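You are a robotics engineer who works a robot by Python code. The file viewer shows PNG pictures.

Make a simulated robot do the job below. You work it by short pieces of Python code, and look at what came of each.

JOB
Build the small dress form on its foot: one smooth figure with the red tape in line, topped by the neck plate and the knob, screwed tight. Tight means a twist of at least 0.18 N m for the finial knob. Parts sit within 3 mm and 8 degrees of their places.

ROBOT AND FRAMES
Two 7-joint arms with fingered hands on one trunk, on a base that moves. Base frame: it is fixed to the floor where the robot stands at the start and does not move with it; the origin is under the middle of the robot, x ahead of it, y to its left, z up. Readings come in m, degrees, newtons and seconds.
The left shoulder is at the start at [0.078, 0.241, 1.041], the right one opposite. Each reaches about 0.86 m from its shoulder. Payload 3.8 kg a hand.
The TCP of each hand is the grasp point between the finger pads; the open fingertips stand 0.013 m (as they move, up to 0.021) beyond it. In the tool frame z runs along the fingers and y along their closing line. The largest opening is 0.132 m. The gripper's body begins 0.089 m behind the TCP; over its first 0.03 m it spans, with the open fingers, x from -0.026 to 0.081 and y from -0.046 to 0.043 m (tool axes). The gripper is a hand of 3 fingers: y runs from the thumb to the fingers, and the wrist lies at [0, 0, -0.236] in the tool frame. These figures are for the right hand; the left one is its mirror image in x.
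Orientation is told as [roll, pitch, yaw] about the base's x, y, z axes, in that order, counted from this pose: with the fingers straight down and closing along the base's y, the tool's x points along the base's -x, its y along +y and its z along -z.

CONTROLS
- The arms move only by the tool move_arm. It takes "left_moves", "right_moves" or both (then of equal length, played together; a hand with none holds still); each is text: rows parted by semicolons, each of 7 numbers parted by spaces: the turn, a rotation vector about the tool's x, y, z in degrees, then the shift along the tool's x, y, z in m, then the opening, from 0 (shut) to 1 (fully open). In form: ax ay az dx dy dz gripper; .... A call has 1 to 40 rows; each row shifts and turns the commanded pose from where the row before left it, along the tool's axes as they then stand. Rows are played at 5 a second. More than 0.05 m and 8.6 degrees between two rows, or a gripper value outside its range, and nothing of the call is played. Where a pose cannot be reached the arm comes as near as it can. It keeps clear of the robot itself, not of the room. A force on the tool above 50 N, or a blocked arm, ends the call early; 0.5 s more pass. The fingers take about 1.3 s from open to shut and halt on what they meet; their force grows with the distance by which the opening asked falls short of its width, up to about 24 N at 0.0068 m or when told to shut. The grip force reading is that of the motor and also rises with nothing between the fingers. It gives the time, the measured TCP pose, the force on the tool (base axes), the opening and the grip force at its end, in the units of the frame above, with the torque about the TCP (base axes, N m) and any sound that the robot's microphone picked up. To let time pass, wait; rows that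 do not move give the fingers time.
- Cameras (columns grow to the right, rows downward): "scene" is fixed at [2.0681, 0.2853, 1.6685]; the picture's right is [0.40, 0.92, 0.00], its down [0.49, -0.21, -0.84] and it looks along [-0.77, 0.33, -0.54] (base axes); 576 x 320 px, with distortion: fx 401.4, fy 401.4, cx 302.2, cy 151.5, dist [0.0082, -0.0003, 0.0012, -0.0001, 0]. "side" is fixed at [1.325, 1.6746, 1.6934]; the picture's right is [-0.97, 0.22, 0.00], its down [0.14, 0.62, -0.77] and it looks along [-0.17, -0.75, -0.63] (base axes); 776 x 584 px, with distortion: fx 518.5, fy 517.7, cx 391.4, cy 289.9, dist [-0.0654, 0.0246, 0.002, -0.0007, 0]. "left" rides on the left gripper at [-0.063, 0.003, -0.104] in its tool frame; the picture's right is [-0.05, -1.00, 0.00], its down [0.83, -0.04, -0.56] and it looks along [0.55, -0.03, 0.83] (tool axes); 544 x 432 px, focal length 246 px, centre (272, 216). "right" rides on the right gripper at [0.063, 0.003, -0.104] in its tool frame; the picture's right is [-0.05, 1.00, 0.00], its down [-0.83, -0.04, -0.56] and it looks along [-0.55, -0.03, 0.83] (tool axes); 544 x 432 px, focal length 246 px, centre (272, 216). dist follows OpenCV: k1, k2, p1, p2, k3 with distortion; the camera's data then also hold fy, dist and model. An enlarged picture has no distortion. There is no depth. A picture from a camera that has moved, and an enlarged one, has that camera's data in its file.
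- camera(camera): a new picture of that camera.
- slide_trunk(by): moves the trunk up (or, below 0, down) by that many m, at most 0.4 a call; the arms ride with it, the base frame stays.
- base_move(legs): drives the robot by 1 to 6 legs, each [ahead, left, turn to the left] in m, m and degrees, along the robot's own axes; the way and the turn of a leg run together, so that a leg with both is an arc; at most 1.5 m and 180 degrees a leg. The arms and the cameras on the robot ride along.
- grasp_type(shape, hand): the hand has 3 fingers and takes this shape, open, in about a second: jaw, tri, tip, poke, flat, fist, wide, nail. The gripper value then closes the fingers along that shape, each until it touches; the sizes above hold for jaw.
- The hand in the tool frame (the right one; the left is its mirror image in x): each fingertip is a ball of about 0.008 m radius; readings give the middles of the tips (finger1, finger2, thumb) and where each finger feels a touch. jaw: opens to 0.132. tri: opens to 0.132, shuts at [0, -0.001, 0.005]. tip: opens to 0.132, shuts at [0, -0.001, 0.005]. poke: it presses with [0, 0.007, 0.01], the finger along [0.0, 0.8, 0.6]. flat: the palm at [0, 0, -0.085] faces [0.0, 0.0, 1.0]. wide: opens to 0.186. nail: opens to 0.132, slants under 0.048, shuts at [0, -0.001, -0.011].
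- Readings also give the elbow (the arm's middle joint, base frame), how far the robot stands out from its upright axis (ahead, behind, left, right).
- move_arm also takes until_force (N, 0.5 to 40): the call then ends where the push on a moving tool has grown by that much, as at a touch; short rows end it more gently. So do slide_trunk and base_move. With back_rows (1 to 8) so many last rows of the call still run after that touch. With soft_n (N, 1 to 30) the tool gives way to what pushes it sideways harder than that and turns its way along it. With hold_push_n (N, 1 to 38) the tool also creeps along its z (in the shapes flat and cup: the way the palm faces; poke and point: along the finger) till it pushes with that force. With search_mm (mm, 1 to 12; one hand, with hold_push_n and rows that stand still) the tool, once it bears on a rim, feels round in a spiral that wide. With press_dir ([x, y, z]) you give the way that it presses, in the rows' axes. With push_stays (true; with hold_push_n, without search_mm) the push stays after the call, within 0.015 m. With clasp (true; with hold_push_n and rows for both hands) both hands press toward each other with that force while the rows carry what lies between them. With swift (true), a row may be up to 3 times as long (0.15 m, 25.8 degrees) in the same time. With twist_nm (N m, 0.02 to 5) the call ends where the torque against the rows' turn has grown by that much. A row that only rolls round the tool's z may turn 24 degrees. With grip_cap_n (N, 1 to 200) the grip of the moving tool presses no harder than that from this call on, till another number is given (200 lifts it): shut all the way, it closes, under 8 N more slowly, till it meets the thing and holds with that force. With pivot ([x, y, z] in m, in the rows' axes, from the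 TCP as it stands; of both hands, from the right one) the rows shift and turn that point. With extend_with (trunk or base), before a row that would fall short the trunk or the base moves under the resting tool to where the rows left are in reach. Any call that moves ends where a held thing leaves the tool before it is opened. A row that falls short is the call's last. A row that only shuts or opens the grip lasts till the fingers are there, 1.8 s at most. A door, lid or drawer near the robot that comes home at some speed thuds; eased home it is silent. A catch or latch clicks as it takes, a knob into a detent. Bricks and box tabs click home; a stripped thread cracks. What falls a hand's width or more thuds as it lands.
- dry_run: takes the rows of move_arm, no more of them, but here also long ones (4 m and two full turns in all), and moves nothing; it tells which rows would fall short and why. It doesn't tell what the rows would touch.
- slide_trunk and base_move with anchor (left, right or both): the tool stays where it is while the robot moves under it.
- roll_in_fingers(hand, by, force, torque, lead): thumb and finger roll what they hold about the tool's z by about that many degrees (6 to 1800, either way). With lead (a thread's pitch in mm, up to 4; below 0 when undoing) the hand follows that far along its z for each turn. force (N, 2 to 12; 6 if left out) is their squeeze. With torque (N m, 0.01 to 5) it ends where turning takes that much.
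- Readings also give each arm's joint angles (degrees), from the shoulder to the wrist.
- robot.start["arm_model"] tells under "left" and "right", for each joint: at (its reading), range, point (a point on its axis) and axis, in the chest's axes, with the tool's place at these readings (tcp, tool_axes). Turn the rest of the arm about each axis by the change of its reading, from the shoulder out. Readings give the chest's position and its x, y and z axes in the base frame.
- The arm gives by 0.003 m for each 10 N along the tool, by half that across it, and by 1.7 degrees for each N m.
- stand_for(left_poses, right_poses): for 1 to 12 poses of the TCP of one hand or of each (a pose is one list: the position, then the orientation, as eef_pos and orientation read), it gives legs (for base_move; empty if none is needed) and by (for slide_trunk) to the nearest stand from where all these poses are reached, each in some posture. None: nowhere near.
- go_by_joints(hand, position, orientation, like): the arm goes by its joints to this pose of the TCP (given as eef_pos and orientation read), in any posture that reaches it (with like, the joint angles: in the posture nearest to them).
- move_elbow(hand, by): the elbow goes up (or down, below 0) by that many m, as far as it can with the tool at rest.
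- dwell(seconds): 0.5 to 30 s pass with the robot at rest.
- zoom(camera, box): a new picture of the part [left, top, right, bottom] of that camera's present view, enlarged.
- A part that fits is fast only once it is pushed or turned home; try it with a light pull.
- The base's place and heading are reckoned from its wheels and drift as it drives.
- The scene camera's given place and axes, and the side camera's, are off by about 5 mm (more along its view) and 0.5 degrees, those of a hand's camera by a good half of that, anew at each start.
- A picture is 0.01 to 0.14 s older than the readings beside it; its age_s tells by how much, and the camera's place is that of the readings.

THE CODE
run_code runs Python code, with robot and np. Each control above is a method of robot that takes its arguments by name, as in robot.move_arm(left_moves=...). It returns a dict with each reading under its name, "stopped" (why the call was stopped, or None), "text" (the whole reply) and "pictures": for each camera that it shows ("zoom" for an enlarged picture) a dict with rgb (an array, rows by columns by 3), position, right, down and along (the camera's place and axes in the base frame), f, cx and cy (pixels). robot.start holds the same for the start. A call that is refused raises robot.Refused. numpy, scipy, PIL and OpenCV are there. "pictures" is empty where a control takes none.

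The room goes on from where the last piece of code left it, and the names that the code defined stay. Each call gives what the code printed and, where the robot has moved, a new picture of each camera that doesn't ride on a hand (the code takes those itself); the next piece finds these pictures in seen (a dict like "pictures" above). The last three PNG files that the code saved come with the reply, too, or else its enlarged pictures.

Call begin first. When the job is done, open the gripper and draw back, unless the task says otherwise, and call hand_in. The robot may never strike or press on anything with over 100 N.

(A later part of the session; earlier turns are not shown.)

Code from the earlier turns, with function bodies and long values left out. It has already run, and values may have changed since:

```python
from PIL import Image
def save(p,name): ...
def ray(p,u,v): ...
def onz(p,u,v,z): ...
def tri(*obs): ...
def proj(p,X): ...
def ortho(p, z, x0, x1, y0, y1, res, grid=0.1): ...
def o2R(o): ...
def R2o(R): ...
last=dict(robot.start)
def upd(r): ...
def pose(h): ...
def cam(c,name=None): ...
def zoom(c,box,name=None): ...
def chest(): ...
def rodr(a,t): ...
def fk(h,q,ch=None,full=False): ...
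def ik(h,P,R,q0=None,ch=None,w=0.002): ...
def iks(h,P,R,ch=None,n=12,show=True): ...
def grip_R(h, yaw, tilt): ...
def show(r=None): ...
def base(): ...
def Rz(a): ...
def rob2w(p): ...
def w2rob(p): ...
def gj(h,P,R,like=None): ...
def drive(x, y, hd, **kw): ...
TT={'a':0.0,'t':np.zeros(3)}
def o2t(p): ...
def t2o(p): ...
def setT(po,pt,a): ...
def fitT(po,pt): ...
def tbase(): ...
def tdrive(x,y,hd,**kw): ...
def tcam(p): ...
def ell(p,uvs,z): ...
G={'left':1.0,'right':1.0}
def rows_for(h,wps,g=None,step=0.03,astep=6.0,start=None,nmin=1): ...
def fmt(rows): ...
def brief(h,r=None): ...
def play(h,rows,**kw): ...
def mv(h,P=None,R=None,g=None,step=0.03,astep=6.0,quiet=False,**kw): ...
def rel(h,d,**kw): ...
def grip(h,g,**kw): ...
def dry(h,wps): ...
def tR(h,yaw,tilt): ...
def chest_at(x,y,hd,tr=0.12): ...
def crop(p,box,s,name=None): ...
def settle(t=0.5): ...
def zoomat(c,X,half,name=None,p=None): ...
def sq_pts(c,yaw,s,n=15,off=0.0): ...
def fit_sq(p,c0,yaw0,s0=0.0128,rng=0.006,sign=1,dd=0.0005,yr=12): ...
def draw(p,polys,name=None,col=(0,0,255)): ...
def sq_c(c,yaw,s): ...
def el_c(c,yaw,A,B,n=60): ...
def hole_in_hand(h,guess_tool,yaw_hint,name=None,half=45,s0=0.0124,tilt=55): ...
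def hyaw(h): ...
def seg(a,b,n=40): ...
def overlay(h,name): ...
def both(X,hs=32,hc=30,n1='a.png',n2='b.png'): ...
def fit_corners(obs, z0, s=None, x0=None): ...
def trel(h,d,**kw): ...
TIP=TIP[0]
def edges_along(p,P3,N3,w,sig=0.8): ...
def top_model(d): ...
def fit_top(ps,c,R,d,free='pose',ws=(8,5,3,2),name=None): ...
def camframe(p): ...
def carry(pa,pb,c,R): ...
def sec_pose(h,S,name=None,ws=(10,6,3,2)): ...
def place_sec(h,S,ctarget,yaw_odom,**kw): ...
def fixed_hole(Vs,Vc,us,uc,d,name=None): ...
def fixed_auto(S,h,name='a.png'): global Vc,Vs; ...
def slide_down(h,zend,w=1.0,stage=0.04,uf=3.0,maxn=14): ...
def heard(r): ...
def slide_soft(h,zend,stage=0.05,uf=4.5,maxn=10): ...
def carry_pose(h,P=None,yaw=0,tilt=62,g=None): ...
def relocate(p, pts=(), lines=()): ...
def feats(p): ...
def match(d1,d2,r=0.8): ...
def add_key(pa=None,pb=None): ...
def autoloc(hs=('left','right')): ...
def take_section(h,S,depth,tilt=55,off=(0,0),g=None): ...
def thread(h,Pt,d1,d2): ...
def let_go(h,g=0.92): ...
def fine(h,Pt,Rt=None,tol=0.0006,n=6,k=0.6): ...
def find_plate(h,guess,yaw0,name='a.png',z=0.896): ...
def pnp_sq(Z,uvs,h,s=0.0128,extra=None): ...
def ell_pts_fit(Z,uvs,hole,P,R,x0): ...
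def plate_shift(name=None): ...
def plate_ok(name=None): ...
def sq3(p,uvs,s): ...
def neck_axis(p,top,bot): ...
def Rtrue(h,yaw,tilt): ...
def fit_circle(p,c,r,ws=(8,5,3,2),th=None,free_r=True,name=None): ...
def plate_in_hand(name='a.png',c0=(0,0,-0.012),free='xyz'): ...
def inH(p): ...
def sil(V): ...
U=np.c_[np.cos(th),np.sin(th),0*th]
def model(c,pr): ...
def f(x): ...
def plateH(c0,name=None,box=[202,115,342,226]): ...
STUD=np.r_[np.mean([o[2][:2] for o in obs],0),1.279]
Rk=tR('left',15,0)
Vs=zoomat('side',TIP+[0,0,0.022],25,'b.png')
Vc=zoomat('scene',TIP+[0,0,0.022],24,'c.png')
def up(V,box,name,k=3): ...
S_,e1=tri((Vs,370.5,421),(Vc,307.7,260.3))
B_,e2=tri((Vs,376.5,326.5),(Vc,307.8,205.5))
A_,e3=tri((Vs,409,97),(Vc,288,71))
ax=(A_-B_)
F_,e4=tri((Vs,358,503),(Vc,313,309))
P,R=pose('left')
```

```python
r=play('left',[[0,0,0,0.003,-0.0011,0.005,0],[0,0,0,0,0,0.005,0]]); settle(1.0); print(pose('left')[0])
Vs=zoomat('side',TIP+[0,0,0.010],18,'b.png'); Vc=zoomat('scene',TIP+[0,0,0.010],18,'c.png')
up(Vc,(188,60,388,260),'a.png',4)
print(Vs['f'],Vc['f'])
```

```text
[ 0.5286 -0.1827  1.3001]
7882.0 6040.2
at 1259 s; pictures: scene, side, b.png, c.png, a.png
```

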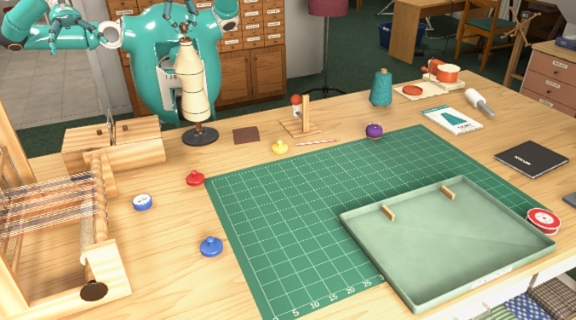

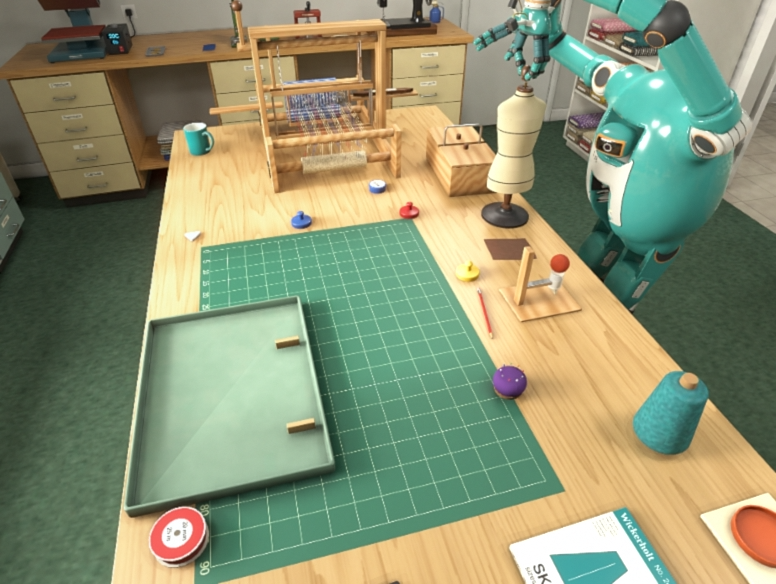

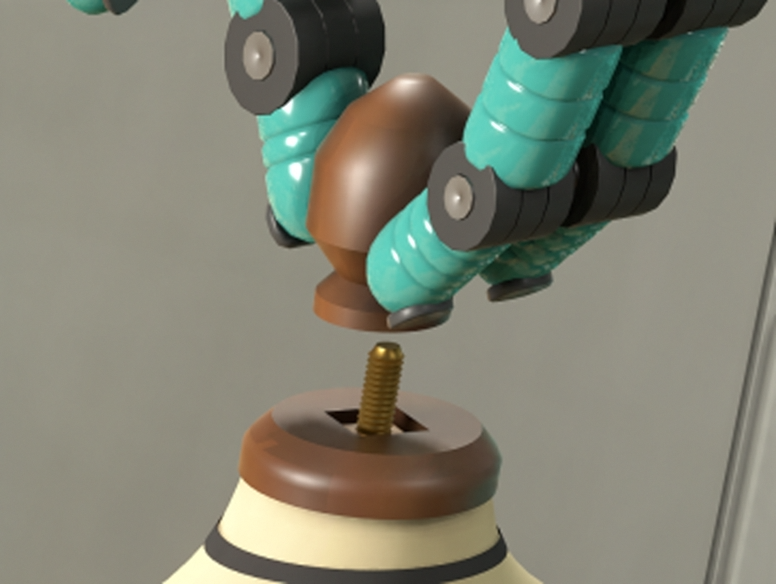

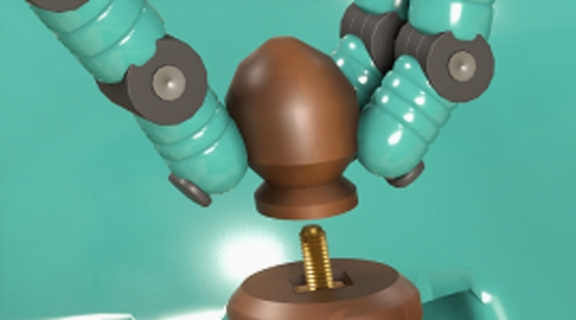

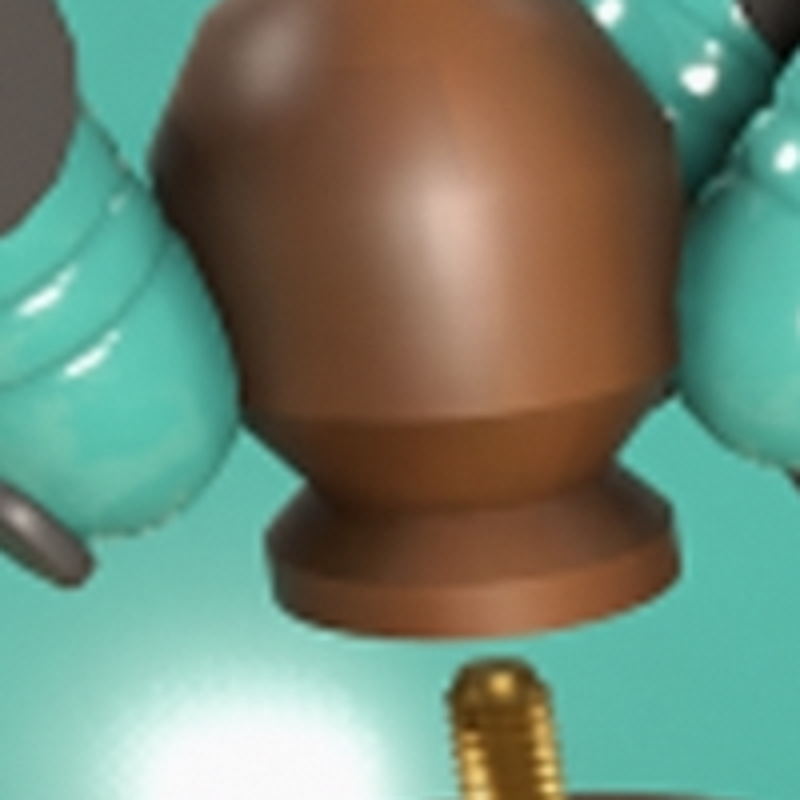

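```python
S_,e1=tri((Vs,387,345),(Vc,312,227)); B_,e2=tri((Vs,381.5,309.5),(Vc,307.4,204.6))
P,R=pose('left'); dt=R.T@(Rz(-TT['a'])@(S_-B_)); print(S_,e1,B_-S_,e2,'tool',dt)
r=play('left',[[0,0,0,dt[0],dt[1],0.001,0]]); settle(1.0)
Vs=zoomat('side',TIP+[0,0,0.010],18,'b.png'); Vc=zoomat('scene',TIP+[0,0,0.010],18,'c.png')
up(Vc,(188,60,388,260),'a.png',4); print(pose('left')[0])
```

```text
[0.6936 0.4531 1.2812] [0.0021, 0.0021] [ 0.0018 -0.0005  0.0055] [0.0022, 0.0022] tool [0.0016 0.0009 0.0055]
[ 0.5271 -0.1827  1.2982]
at 1260 s; pictures: scene, side, b.png, c.png, a.png
```

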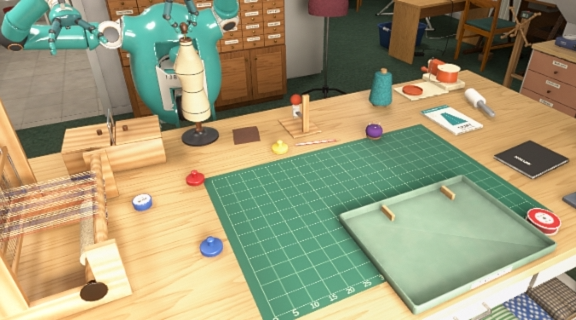

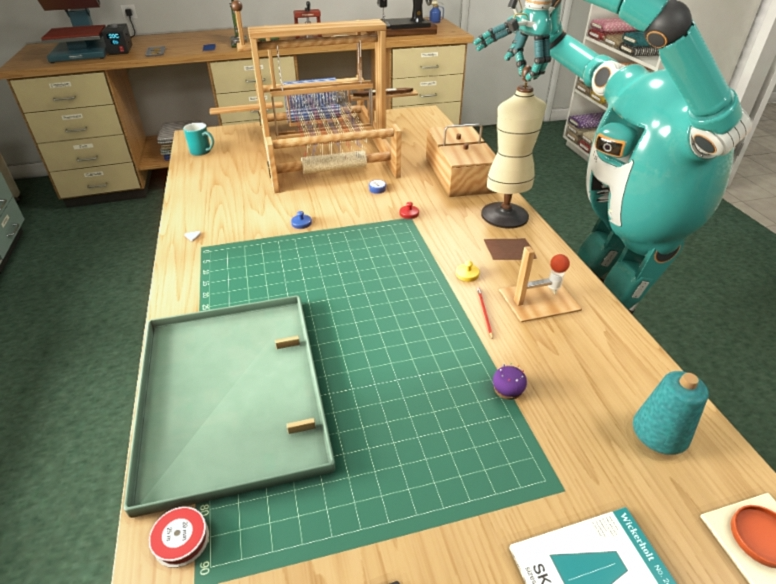

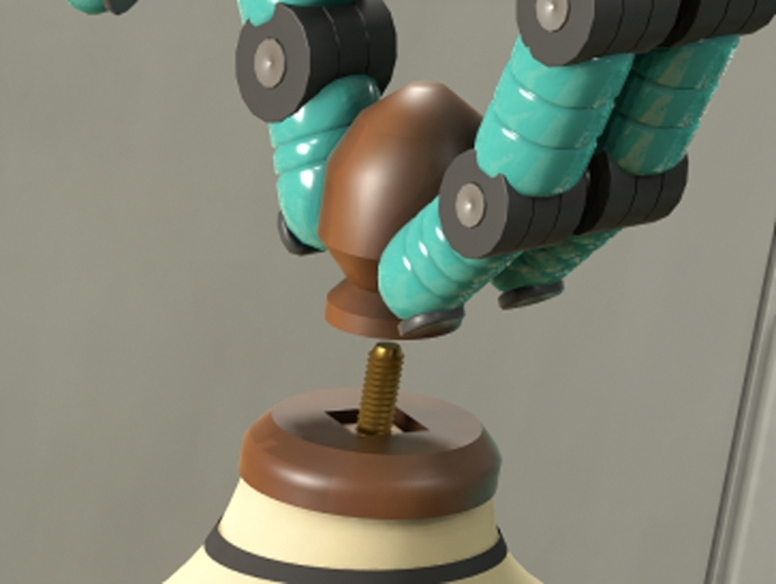

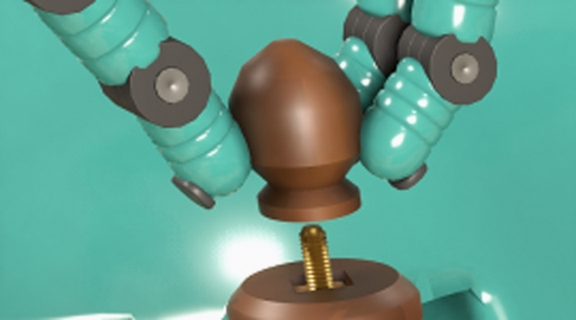

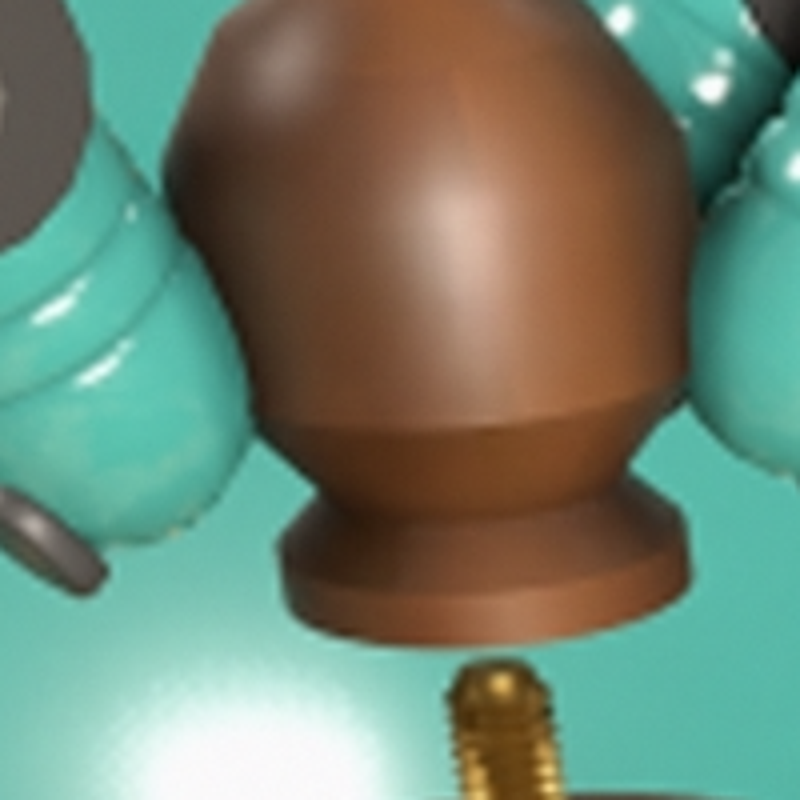

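```python
r=play('left',[[0,0,0,-0.0002,0,0.001,0]]+[[0,0,0,0,0,0.001,0]]*10,until_force=2.5); brief('left',r); print(heard(r)); r=settle(1.0); print(r['left_mean force'],pose('left')[0],r['left_ft_torque'])
Vs=zoomat('side',TIP+[0,0,0.010],18,'b.png'); Vc=zoomat('scene',TIP+[0,0,0.010],18,'c.png')
Zk6=inH(zoom('left',[202,140,342,251],'a.png'))
```

```text
left odom [ 0.5272 -0.1827  1.2847] true [0.6941 0.4449 1.2847] ori [0.0, 0.3, 48.9] F [-1.4, -1.2, 1.0] T [-0.01, 0.02, 0.01] w 0.0188 gf 6.0 q [145, 32, -106, 58, 143, -100, 156] stop: stopped in row 11 (left hand): the force on the tool changed by as much as was asked; the commanded pose now lies on the row's line, as far along as the tool got
[]
[-0.23, -0.16, 1.75] [ 0.527  -0.1829  1.2844] [-0.03, -0.03, 0.02]
at 1265 s; pictures: scene, side, b.png, c.png, a.png
```

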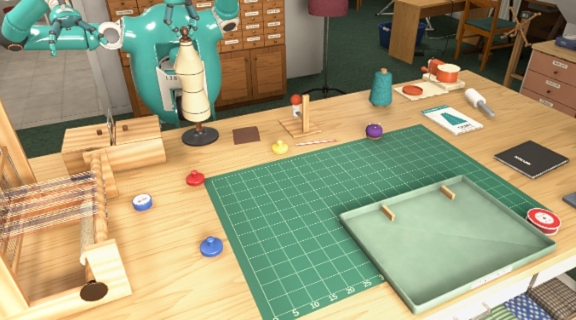

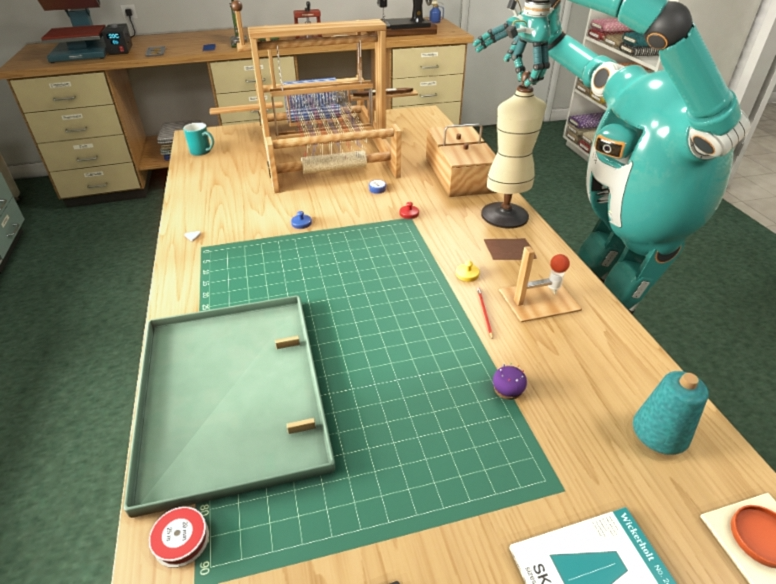

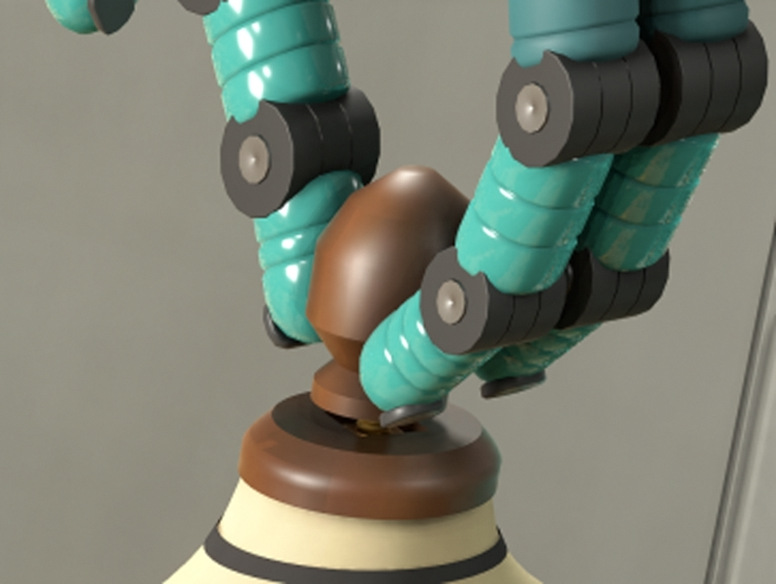

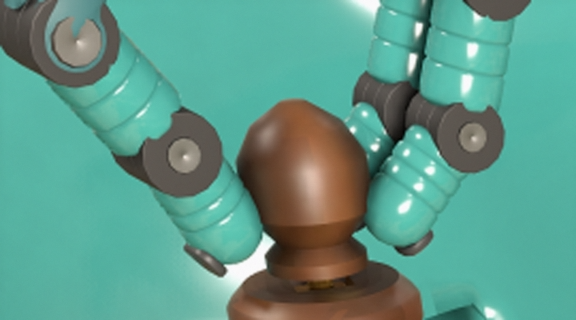

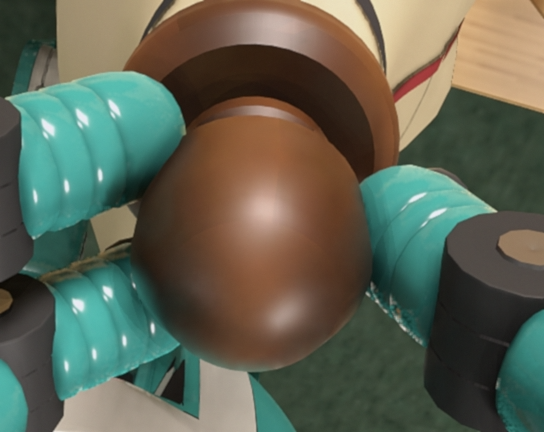

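```python
PV=[0,0.0025,0]
def turn(deg,step=12,push=2.5,tw=0.12,g=0.0,dz=0,**kw):
    n=int(round(abs(deg)/step)); y0=last['left_joint angles'][6]
    if push: kw['hold_push_n']=push
    if tw: kw['twist_nm']=tw
    r=play('left',[[0,0,np.sign(deg)*step,0,0,dz/n,g]]*n,pivot=PV,**kw)
    brief('left',r); print('  heard',heard(r),'turned',round(y0-last['left_joint angles'][6]))
    return r
r=turn(96)
r=settle(0.6); print(r['left_mean force'],r['left_ft_torque'],pose('left')[0])
Vs=zoomat('side',TIP+[0,0,0.0],18,'b.png'); Vc=zoomat('scene',TIP+[0,0,0.0],18,'c.png')
Zk6=inH(zoom('left',[202,140,342,251],'a.png'))
```

```text
left odom [ 0.5231 -0.1814  1.2825] true [0.6914 0.4482 1.2825] ori [0.3, 0.0, -47.1] F [-1.9, 3.8, 2.9] T [0.0, -0.03, 0.06] w 0.018 gf 7.2 q [135, 34, -83, 60, 126, -107, 69] stop: None
  heard [] turned 87
[-0.78, 2.72, 2.7] [0.01, 0.0, 0.06] [ 0.523  -0.1813  1.2824]
at 1267 s; pictures: scene, side, b.png, c.png, a.png
```

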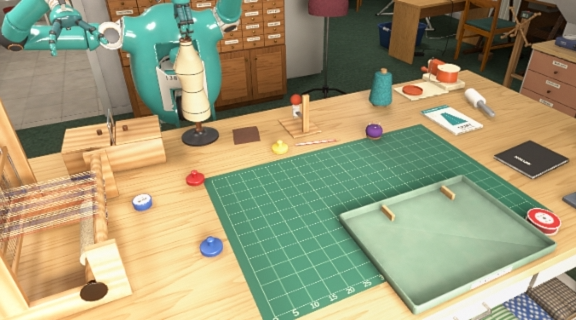

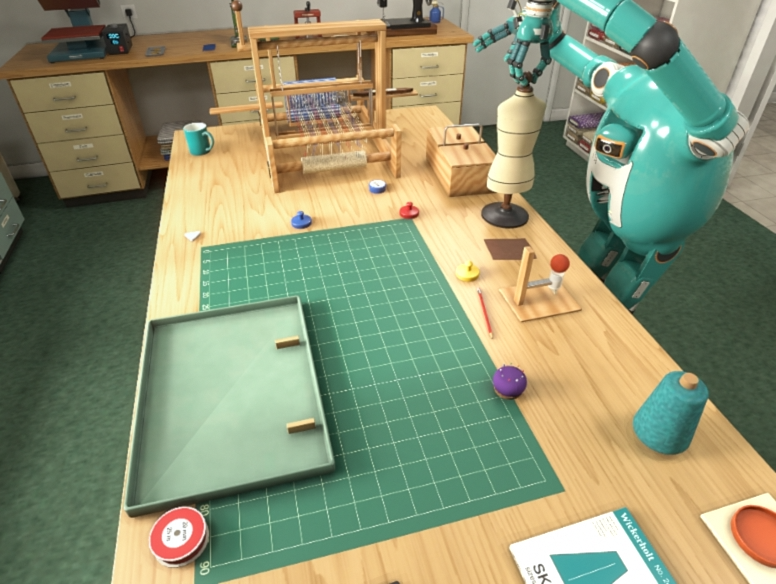

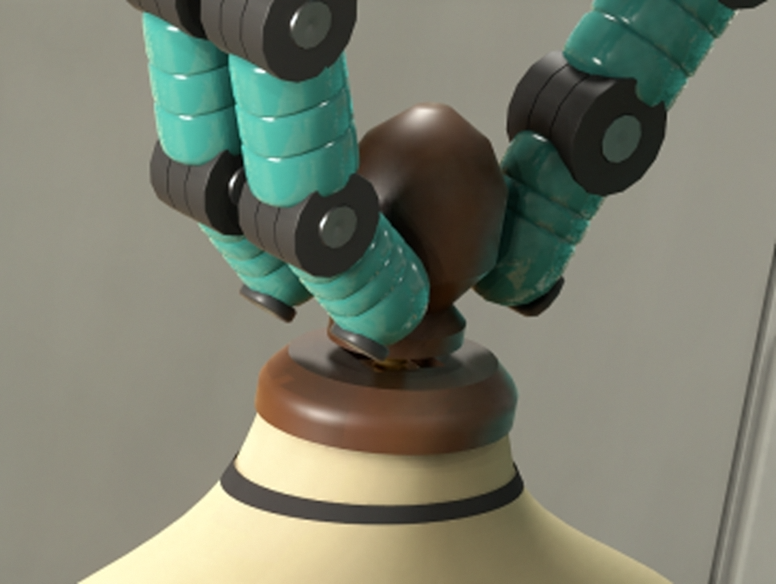

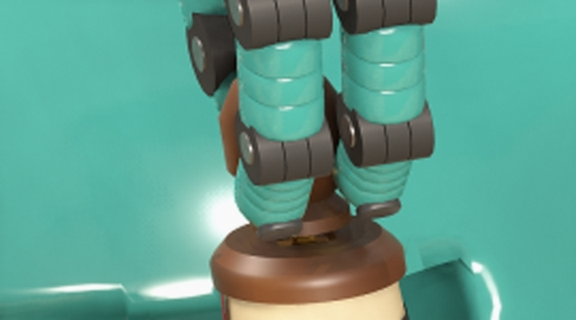

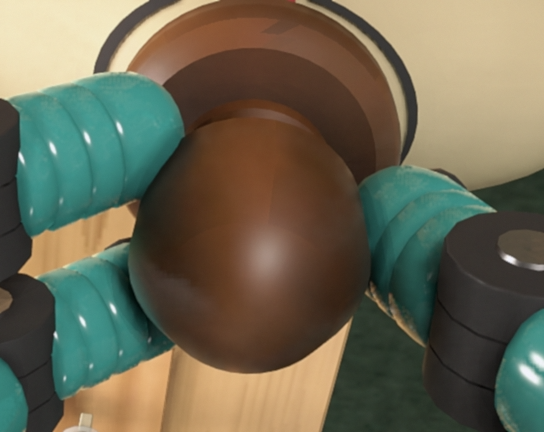

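```python
def relax(n=3,k=0.00035,tol=0.8,fz=None):
    for i in range(n):
        r=settle(0.6); F=np.array(r['left_mean force']); print('   F',F,'T',r['left_ft_torque'],'z',pose('left')[0][2])
        if np.linalg.norm(F[:2])<tol: break
        d=pose('left')[1].T@np.r_[np.clip(F[:2]*k,-0.0012,0.0012),0]
        play('left',[[0,0,0,d[0],d[1],0,G['left']]])
    return F
relax()
for i in range(3):
    r=turn(72,push=1.5)
    if r['stopped']: break
    relax()
Vs=zoomat('side',TIP+[0,0,0.0],18,'b.png'); Vc=zoomat('scene',TIP+[0,0,0.0],18,'c.png')
Zk6=inH(zoom('left',[202,140,342,251],'a.png'))
```

```text
F [-0.86  2.58  2.39] T [0.0, 0.01, 0.03] z 1.2824
   F [-0.63  2.86  2.62] T [0.05, -0.01, 0.06] z 1.2824
   F [0.03 1.38 3.01] T [0.02, -0.01, 0.0] z 1.2824
left odom [ 0.5231 -0.1771  1.2837] true [0.6938 0.4518 1.2837] ori [0.3, 0.1, -119.5] F [2.5, 0.9, 2.4] T [-0.03, -0.03, 0.08] w 0.0182 gf 6.8 q [128, 33, -69, 61, 116, -114, 1] stop: None
  heard [] turned 68
   F [3.55 1.03 1.63] T [0.0, -0.06, 0.05] z 1.2834
   F [ 1.29 -0.65  1.92] T [-0.03, -0.02, 0.05] z 1.282
   F [ 0.79 -0.36  1.26] T [0.0, -0.03, 0.02] z 1.2822
left odom [ 0.5277 -0.1762  1.2819] true [0.6982 0.45   1.2819] ori [0.1, 0.2, 168.7] F [2.5, -2.2, 1.2] T [-0.03, 0.0, 0.04] w 0.0179 gf 6.7 q [125, 31, -64, 59, 111, -116, -71] stop: None
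  heard [] turned 70
   F [ 2.04 -1.84  1.2 ] T [0.0, -0.03, 0.07] z 1.2818
   F [ 0.85 -0.55  2.72] T [-0.06, -0.02, 0.02] z 1.2815
   F [ 0.46 -0.66  1.08] T [-0.02, -0.03, 0.01] z 1.2829
left odom [ 0.5291 -0.1792  1.2803] true [0.6977 0.4468 1.2803] ori [0.1, 0.0, 96.4] F [0.3, -3.1, 1.7] T [0.0, 0.01, 0.06] w 0.0186 gf 7.1 q [126, 31, -64, 58, 111, -116, -143] stop: None
  heard [] turned 70
   F [-0.07 -3.15  2.24] T [-0.04, 0.0, 0.07] z 1.2802
   F [ 0.18 -1.27  1.36] T [-0.04, 0.03, 0.03] z 1.2807
   F [ 0.05 -1.77  2.04] T [-0.01, 0.03, 0.02] z 1.2802
at 1286 s; pictures: scene, side, b.png, c.png, a.png
```

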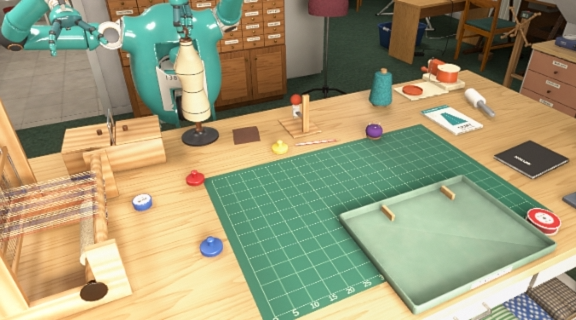

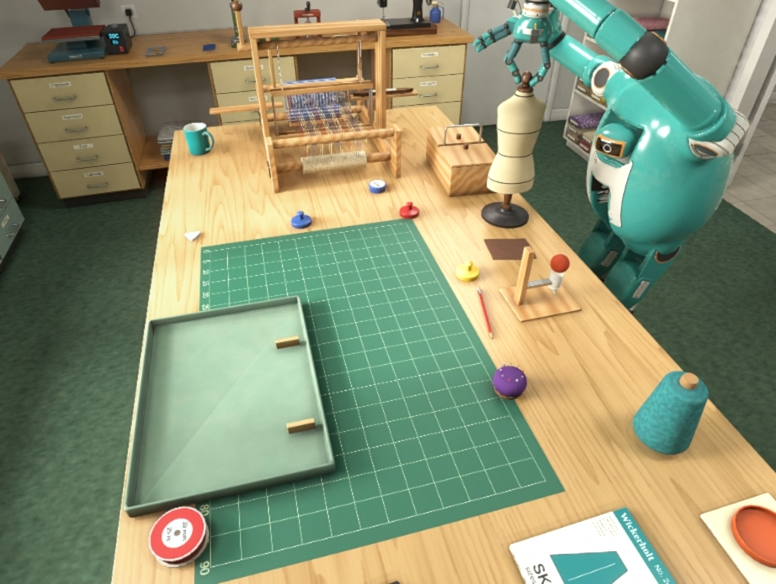

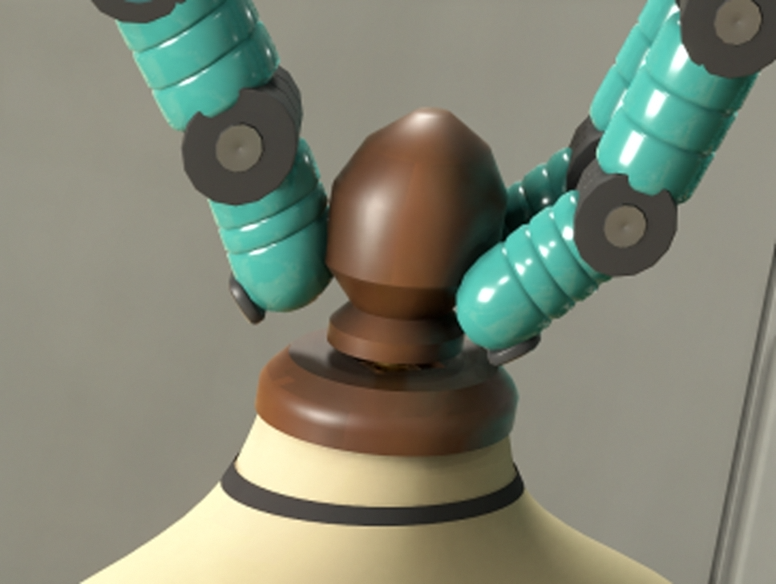

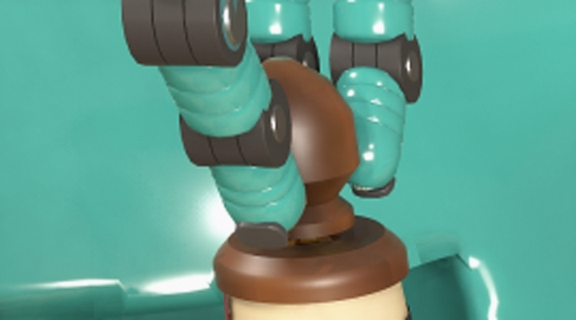

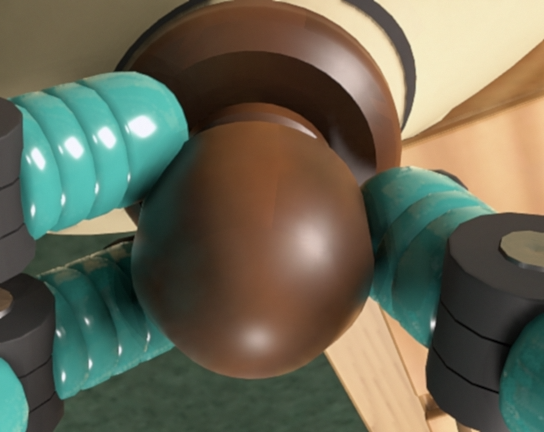

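```python
PV=[-0.0012,0.003,0]
def back(up=0.0,gq=0.34,to=155):
    play('left',[[0,0,0,0,0,0,0.25],[0,0,0,0,0,0,gq]])
    if up: play('left',[[0,0,0,0,0,-up,gq]])
    deg=to-last['left_joint angles'][6]; n=int(np.ceil(deg/20))
    r=play('left',[[0,0,-deg/n,0,0,0,gq]]*n,pivot=PV); r=settle(0.8); brief('left',r)
back(0.008)
Zk6=inH(zoom('left',[202,140,342,251],'a.png'))
Vs=zoomat('side',TIP+[0,0,0.0],18,'b.png'); Vc=zoomat('scene',TIP+[0,0,0.0],18,'c.png')
```

```text
left odom [ 0.5266 -0.1842  1.2895] true [0.6928 0.444  1.2895] ori [0.3, 0.0, 38.3] F [-0.1, 0.2, 1.3] T [0.0, 0.03, 0.03] w 0.0434 gf 0.1 q [150, 32, -111, 58, 147, -99, 144] stop: None
at 1293 s; pictures: scene, side, a.png, b.png, c.png
```

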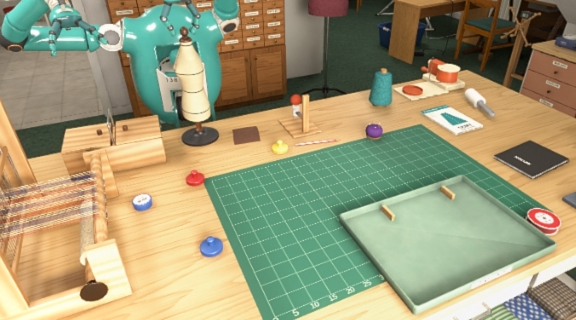

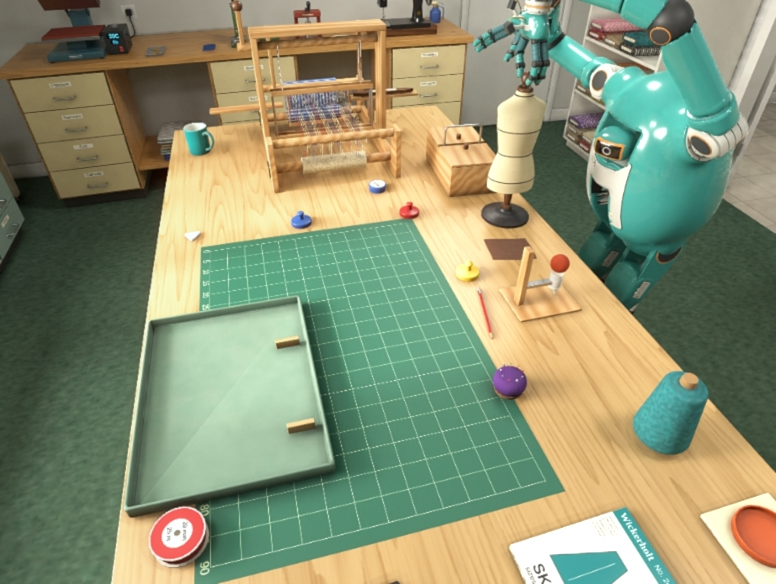

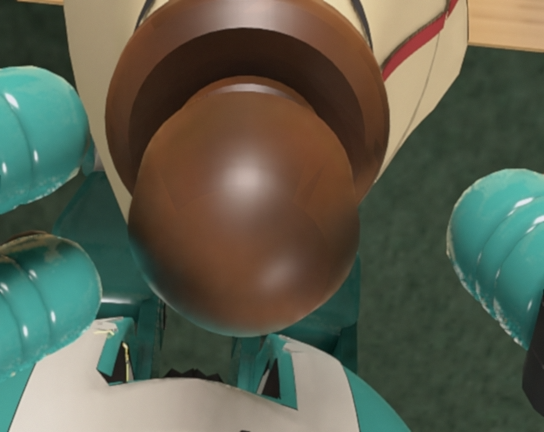

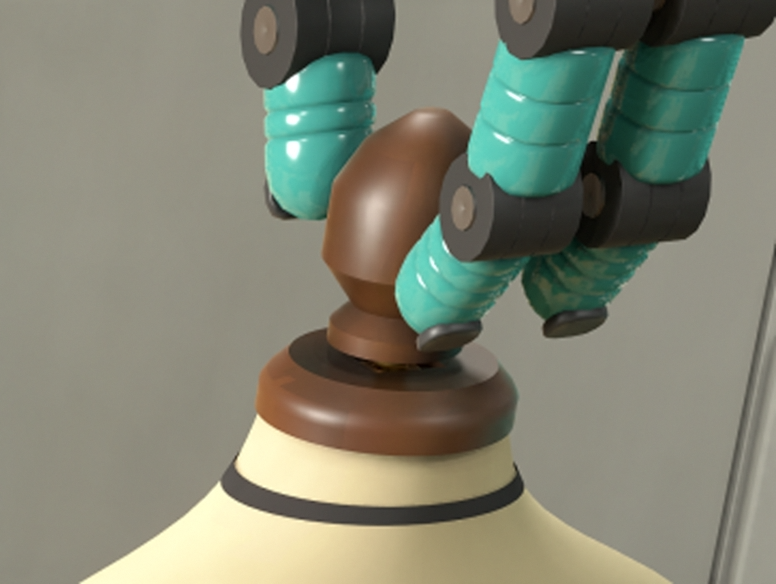

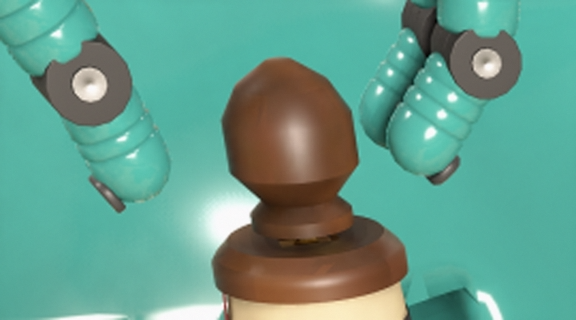

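```python
print(onz(Zk6,244,226,-0.001))
play('left',[[0,0,0,0,0.001,0.001,0.34]])
def stroke(segs=(96,96,96),tw=0.12,cap=7):
    play('left',[[0,0,0,0,0,0,0.26]],grip_cap_n=cap); r=play('left',[[0,0,0,0,0,0,0]]*2,grip_cap_n=cap); print(r['left_grip_width'],r.get('left_touch'))
    relax()
    for s in segs:
        r=turn(s,push=0,tw=tw,dz=s/360*0.0012)
        if r['stopped']: relax(1); return True
        relax(2)
    return False
done=stroke()
Vs=zoomat('side',TIP+[0,0,0.0],18,'b.png'); Vc=zoomat('scene',TIP+[0,0,0.0],18,'c.png')
Zk6=inH(zoom('left',[202,140,342,251],'a.png'))
```

```text
[ 0.0034  0.0035 -0.001 ]
0.0222 [[-0.0085, 0.015, 0.0046], [0.0071, 0.0121, 0.0058], [-0.0007, -0.011, 0.0041]]
   F [-0.07  0.03 -0.37] T [0.03, -0.01, -0.02] z 1.2864
left odom [ 0.5214 -0.179   1.289 ] true [0.6914 0.4512 1.289 ] ori [0.0, 0.3, -57.9] F [0.1, 1.8, -2.3] T [-0.03, 0.03, 0.07] w 0.0204 gf 6.4 q [141, 35, -92, 60, 133, -105, 56] stop: None
  heard [] turned 88
   F [ 1.02  2.51 -1.83] T [-0.01, 0.0, 0.06] z 1.2889
   F [ 0.42  1.45 -1.04] T [0.02, 0.03, 0.01] z 1.288
left odom [ 0.5262 -0.1753  1.2897] true [0.6974 0.4516 1.2897] ori [0.3, 0.0, -153.7] F [3.3, -0.8, 2.5] T [-0.02, 0.01, 0.01] w 0.0218 gf 7.5 q [134, 34, -79, 58, 122, -110, -38] stop: None
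  heard [] turned 93
   F [ 3.2  -1.13  2.97] T [-0.01, -0.02, 0.04] z 1.2896
   F [ 1.2  -0.62  1.1 ] T [-0.04, -0.07, 0.02] z 1.2899
left odom [ 0.5294 -0.1814  1.2882] true [0.6967 0.4448 1.2882] ori [0.1, 0.0, 110.0] F [0.0, -3.5, 2.0] T [-0.04, 0.02, 0.07] w 0.0219 gf 7.3 q [135, 33, -79, 57, 122, -111, -134] stop: None
  heard [] turned 96
   F [ 0.01 -3.61  1.92] T [-0.02, 0.06, 0.05] z 1.2882
   F [ 0.07 -3.56  2.63] T [-0.02, 0.03, 0.03] z 1.2882
at 1308 s; pictures: scene, side, b.png, c.png, a.png
```

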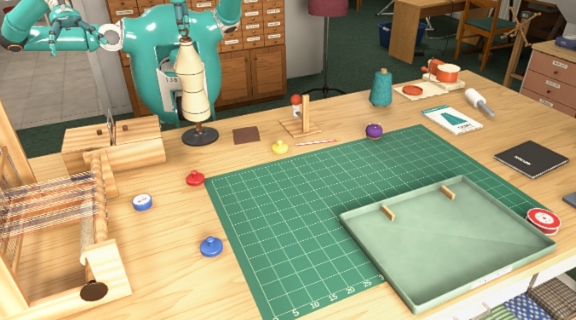

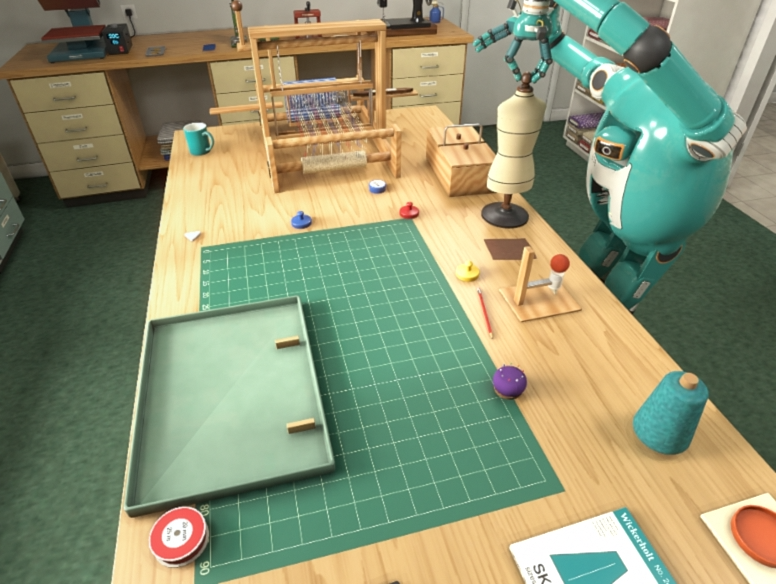

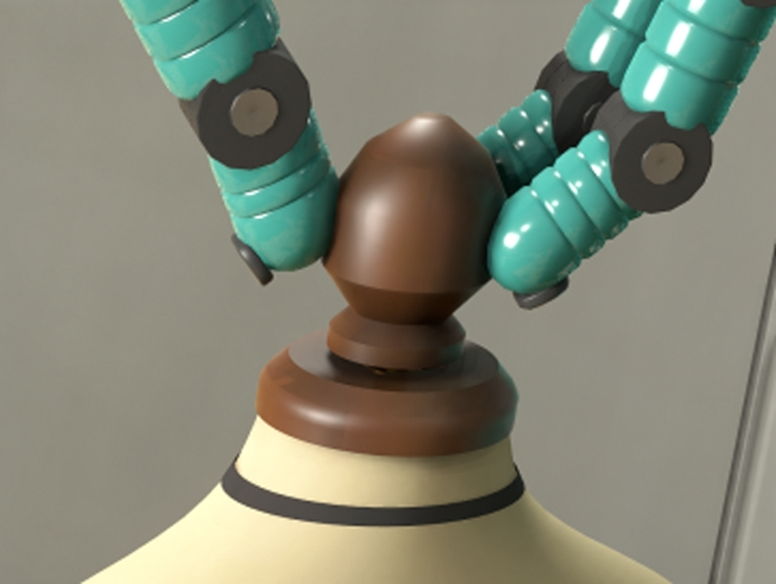

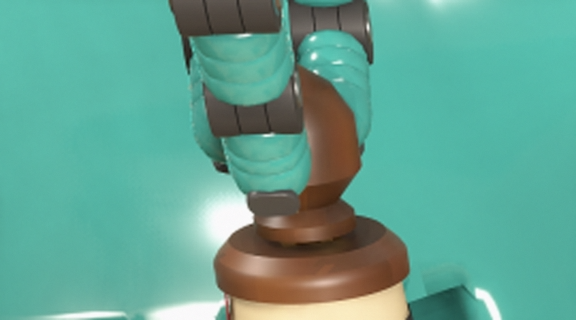

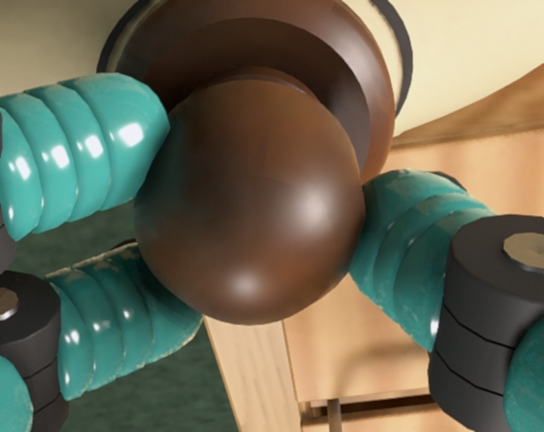

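```python
PV=[-0.0018,0.003,0]
back(-0.001)
Zk6=inH(zoom('left',[202,140,342,251],'a.png'))
Vc=zoomat('scene',TIP+[0,0,0.0],18,'c.png')
```

```text
left odom [ 0.5267 -0.184   1.2875] true [0.693  0.4441 1.2875] ori [0.3, -0.2, 38.3] F [0.1, 0.3, 0.6] T [0.0, 0.01, -0.02] w 0.0455 gf 0.0 q [150, 32, -109, 58, 146, -100, 145] stop: None
at 1315 s; pictures: scene, side, a.png, c.png
```

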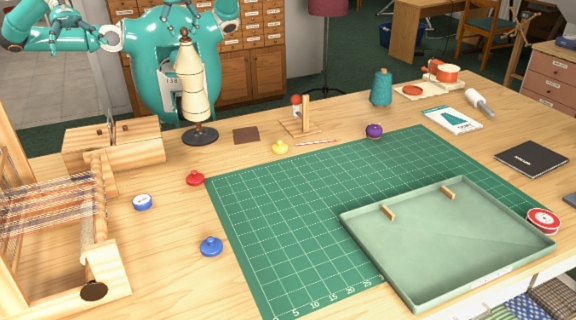

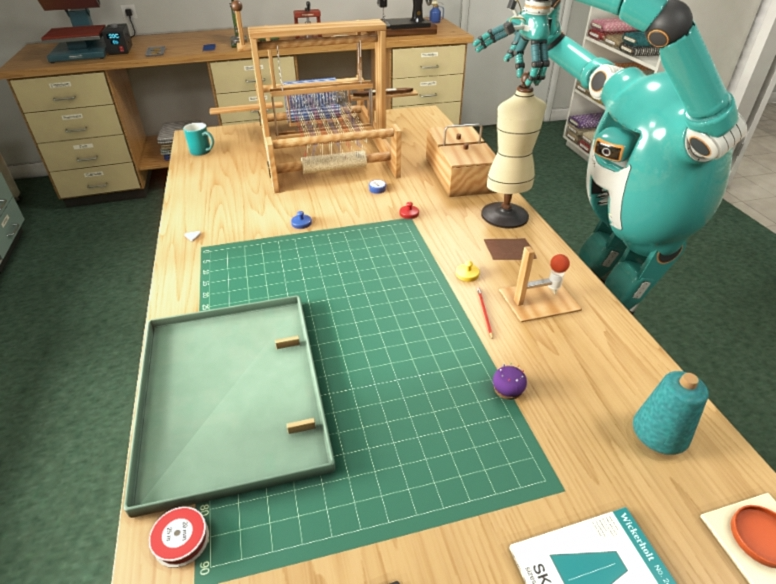

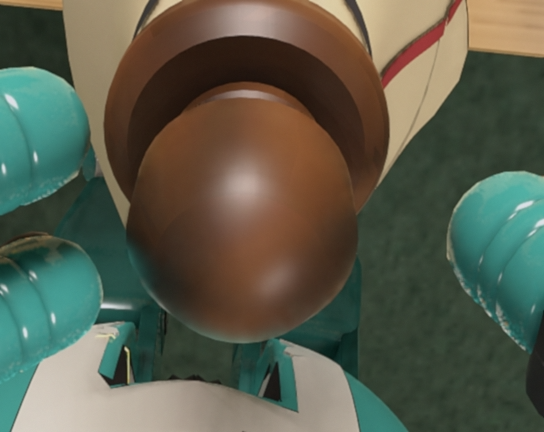

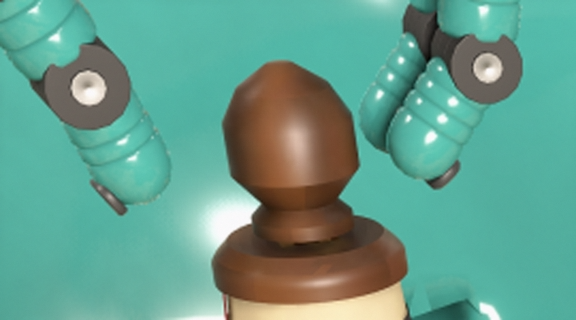

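```python
play('left',[[0,0,0,0,0.001,0.002,0.34]])
PV=[-0.0015,0.003,0]
done=stroke(); print(done)
Vs=zoomat('side',TIP+[0,0,0.0],18,'b.png')
if not done:
    back(-0.001)
Zk6=inH(zoom('left',[202,140,342,251],'a.png'))
Vc=zoomat('scene',TIP+[0,0,0.0],18,'c.png')
```

```text
0.0206 [[-0.0089, 0.0146, 0.0048], [0.0068, 0.0134, 0.0051], [0.0001, -0.0106, 0.0045]]
   F [-0.11  0.51  0.22] T [0.04, -0.03, 0.04] z 1.2859
left odom [ 0.5228 -0.1796  1.287 ] true [0.6922 0.4499 1.287 ] ori [0.0, -0.2, -57.6] F [-1.7, 1.3, 3.6] T [0.02, 0.0, 0.06] w 0.0215 gf 7.5 q [142, 36, -90, 61, 132, -105, 57] stop: None
  heard [] turned 88
   F [-0.76  0.91  2.43] T [0.02, 0.01, 0.02] z 1.287
   F [-0.94  0.49  2.7 ] T [0.01, 0.05, 0.02] z 1.287
left odom [ 0.5261 -0.1763  1.2865] true [0.6968 0.4508 1.2865] ori [0.3, 0.5, -153.9] F [4.7, 1.6, 6.6] T [-0.06, 0.01, -0.01] w 0.0198 gf 7.0 q [134, 34, -79, 60, 123, -109, -37] stop: None
  heard [] turned 94
   F [3.06 0.32 2.18] T [-0.02, 0.01, 0.01] z 1.2853
   F [ 1.75 -0.21  0.92] T [0.01, -0.03, -0.05] z 1.2847
left odom [ 0.5304 -0.1802  1.2853] true [0.6982 0.4452 1.2853] ori [0.0, -0.1, 110.0] F [-0.4, -3.4, -0.8] T [-0.04, 0.0, 0.02] w 0.0205 gf 6.8 q [134, 33, -78, 58, 122, -111, -132] stop: None
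  heard [] turned 96
   F [-0.44 -3.1  -1.26] T [0.0, -0.04, 0.02] z 1.2853
   F [-0.42 -3.07 -1.42] T [-0.02, 0.02, 0.06] z 1.2852
False
left odom [ 0.5282 -0.1841  1.2847] true [0.6942 0.4432 1.2847] ori [0.1, 0.2, 37.1] F [0.4, 0.4, 0.2] T [0.01, 0.0, 0.03] w 0.0441 gf 0.0 q [148, 32, -109, 58, 145, -100, 144] stop: None
at 1338 s; pictures: scene, side, b.png, a.png, c.png
```

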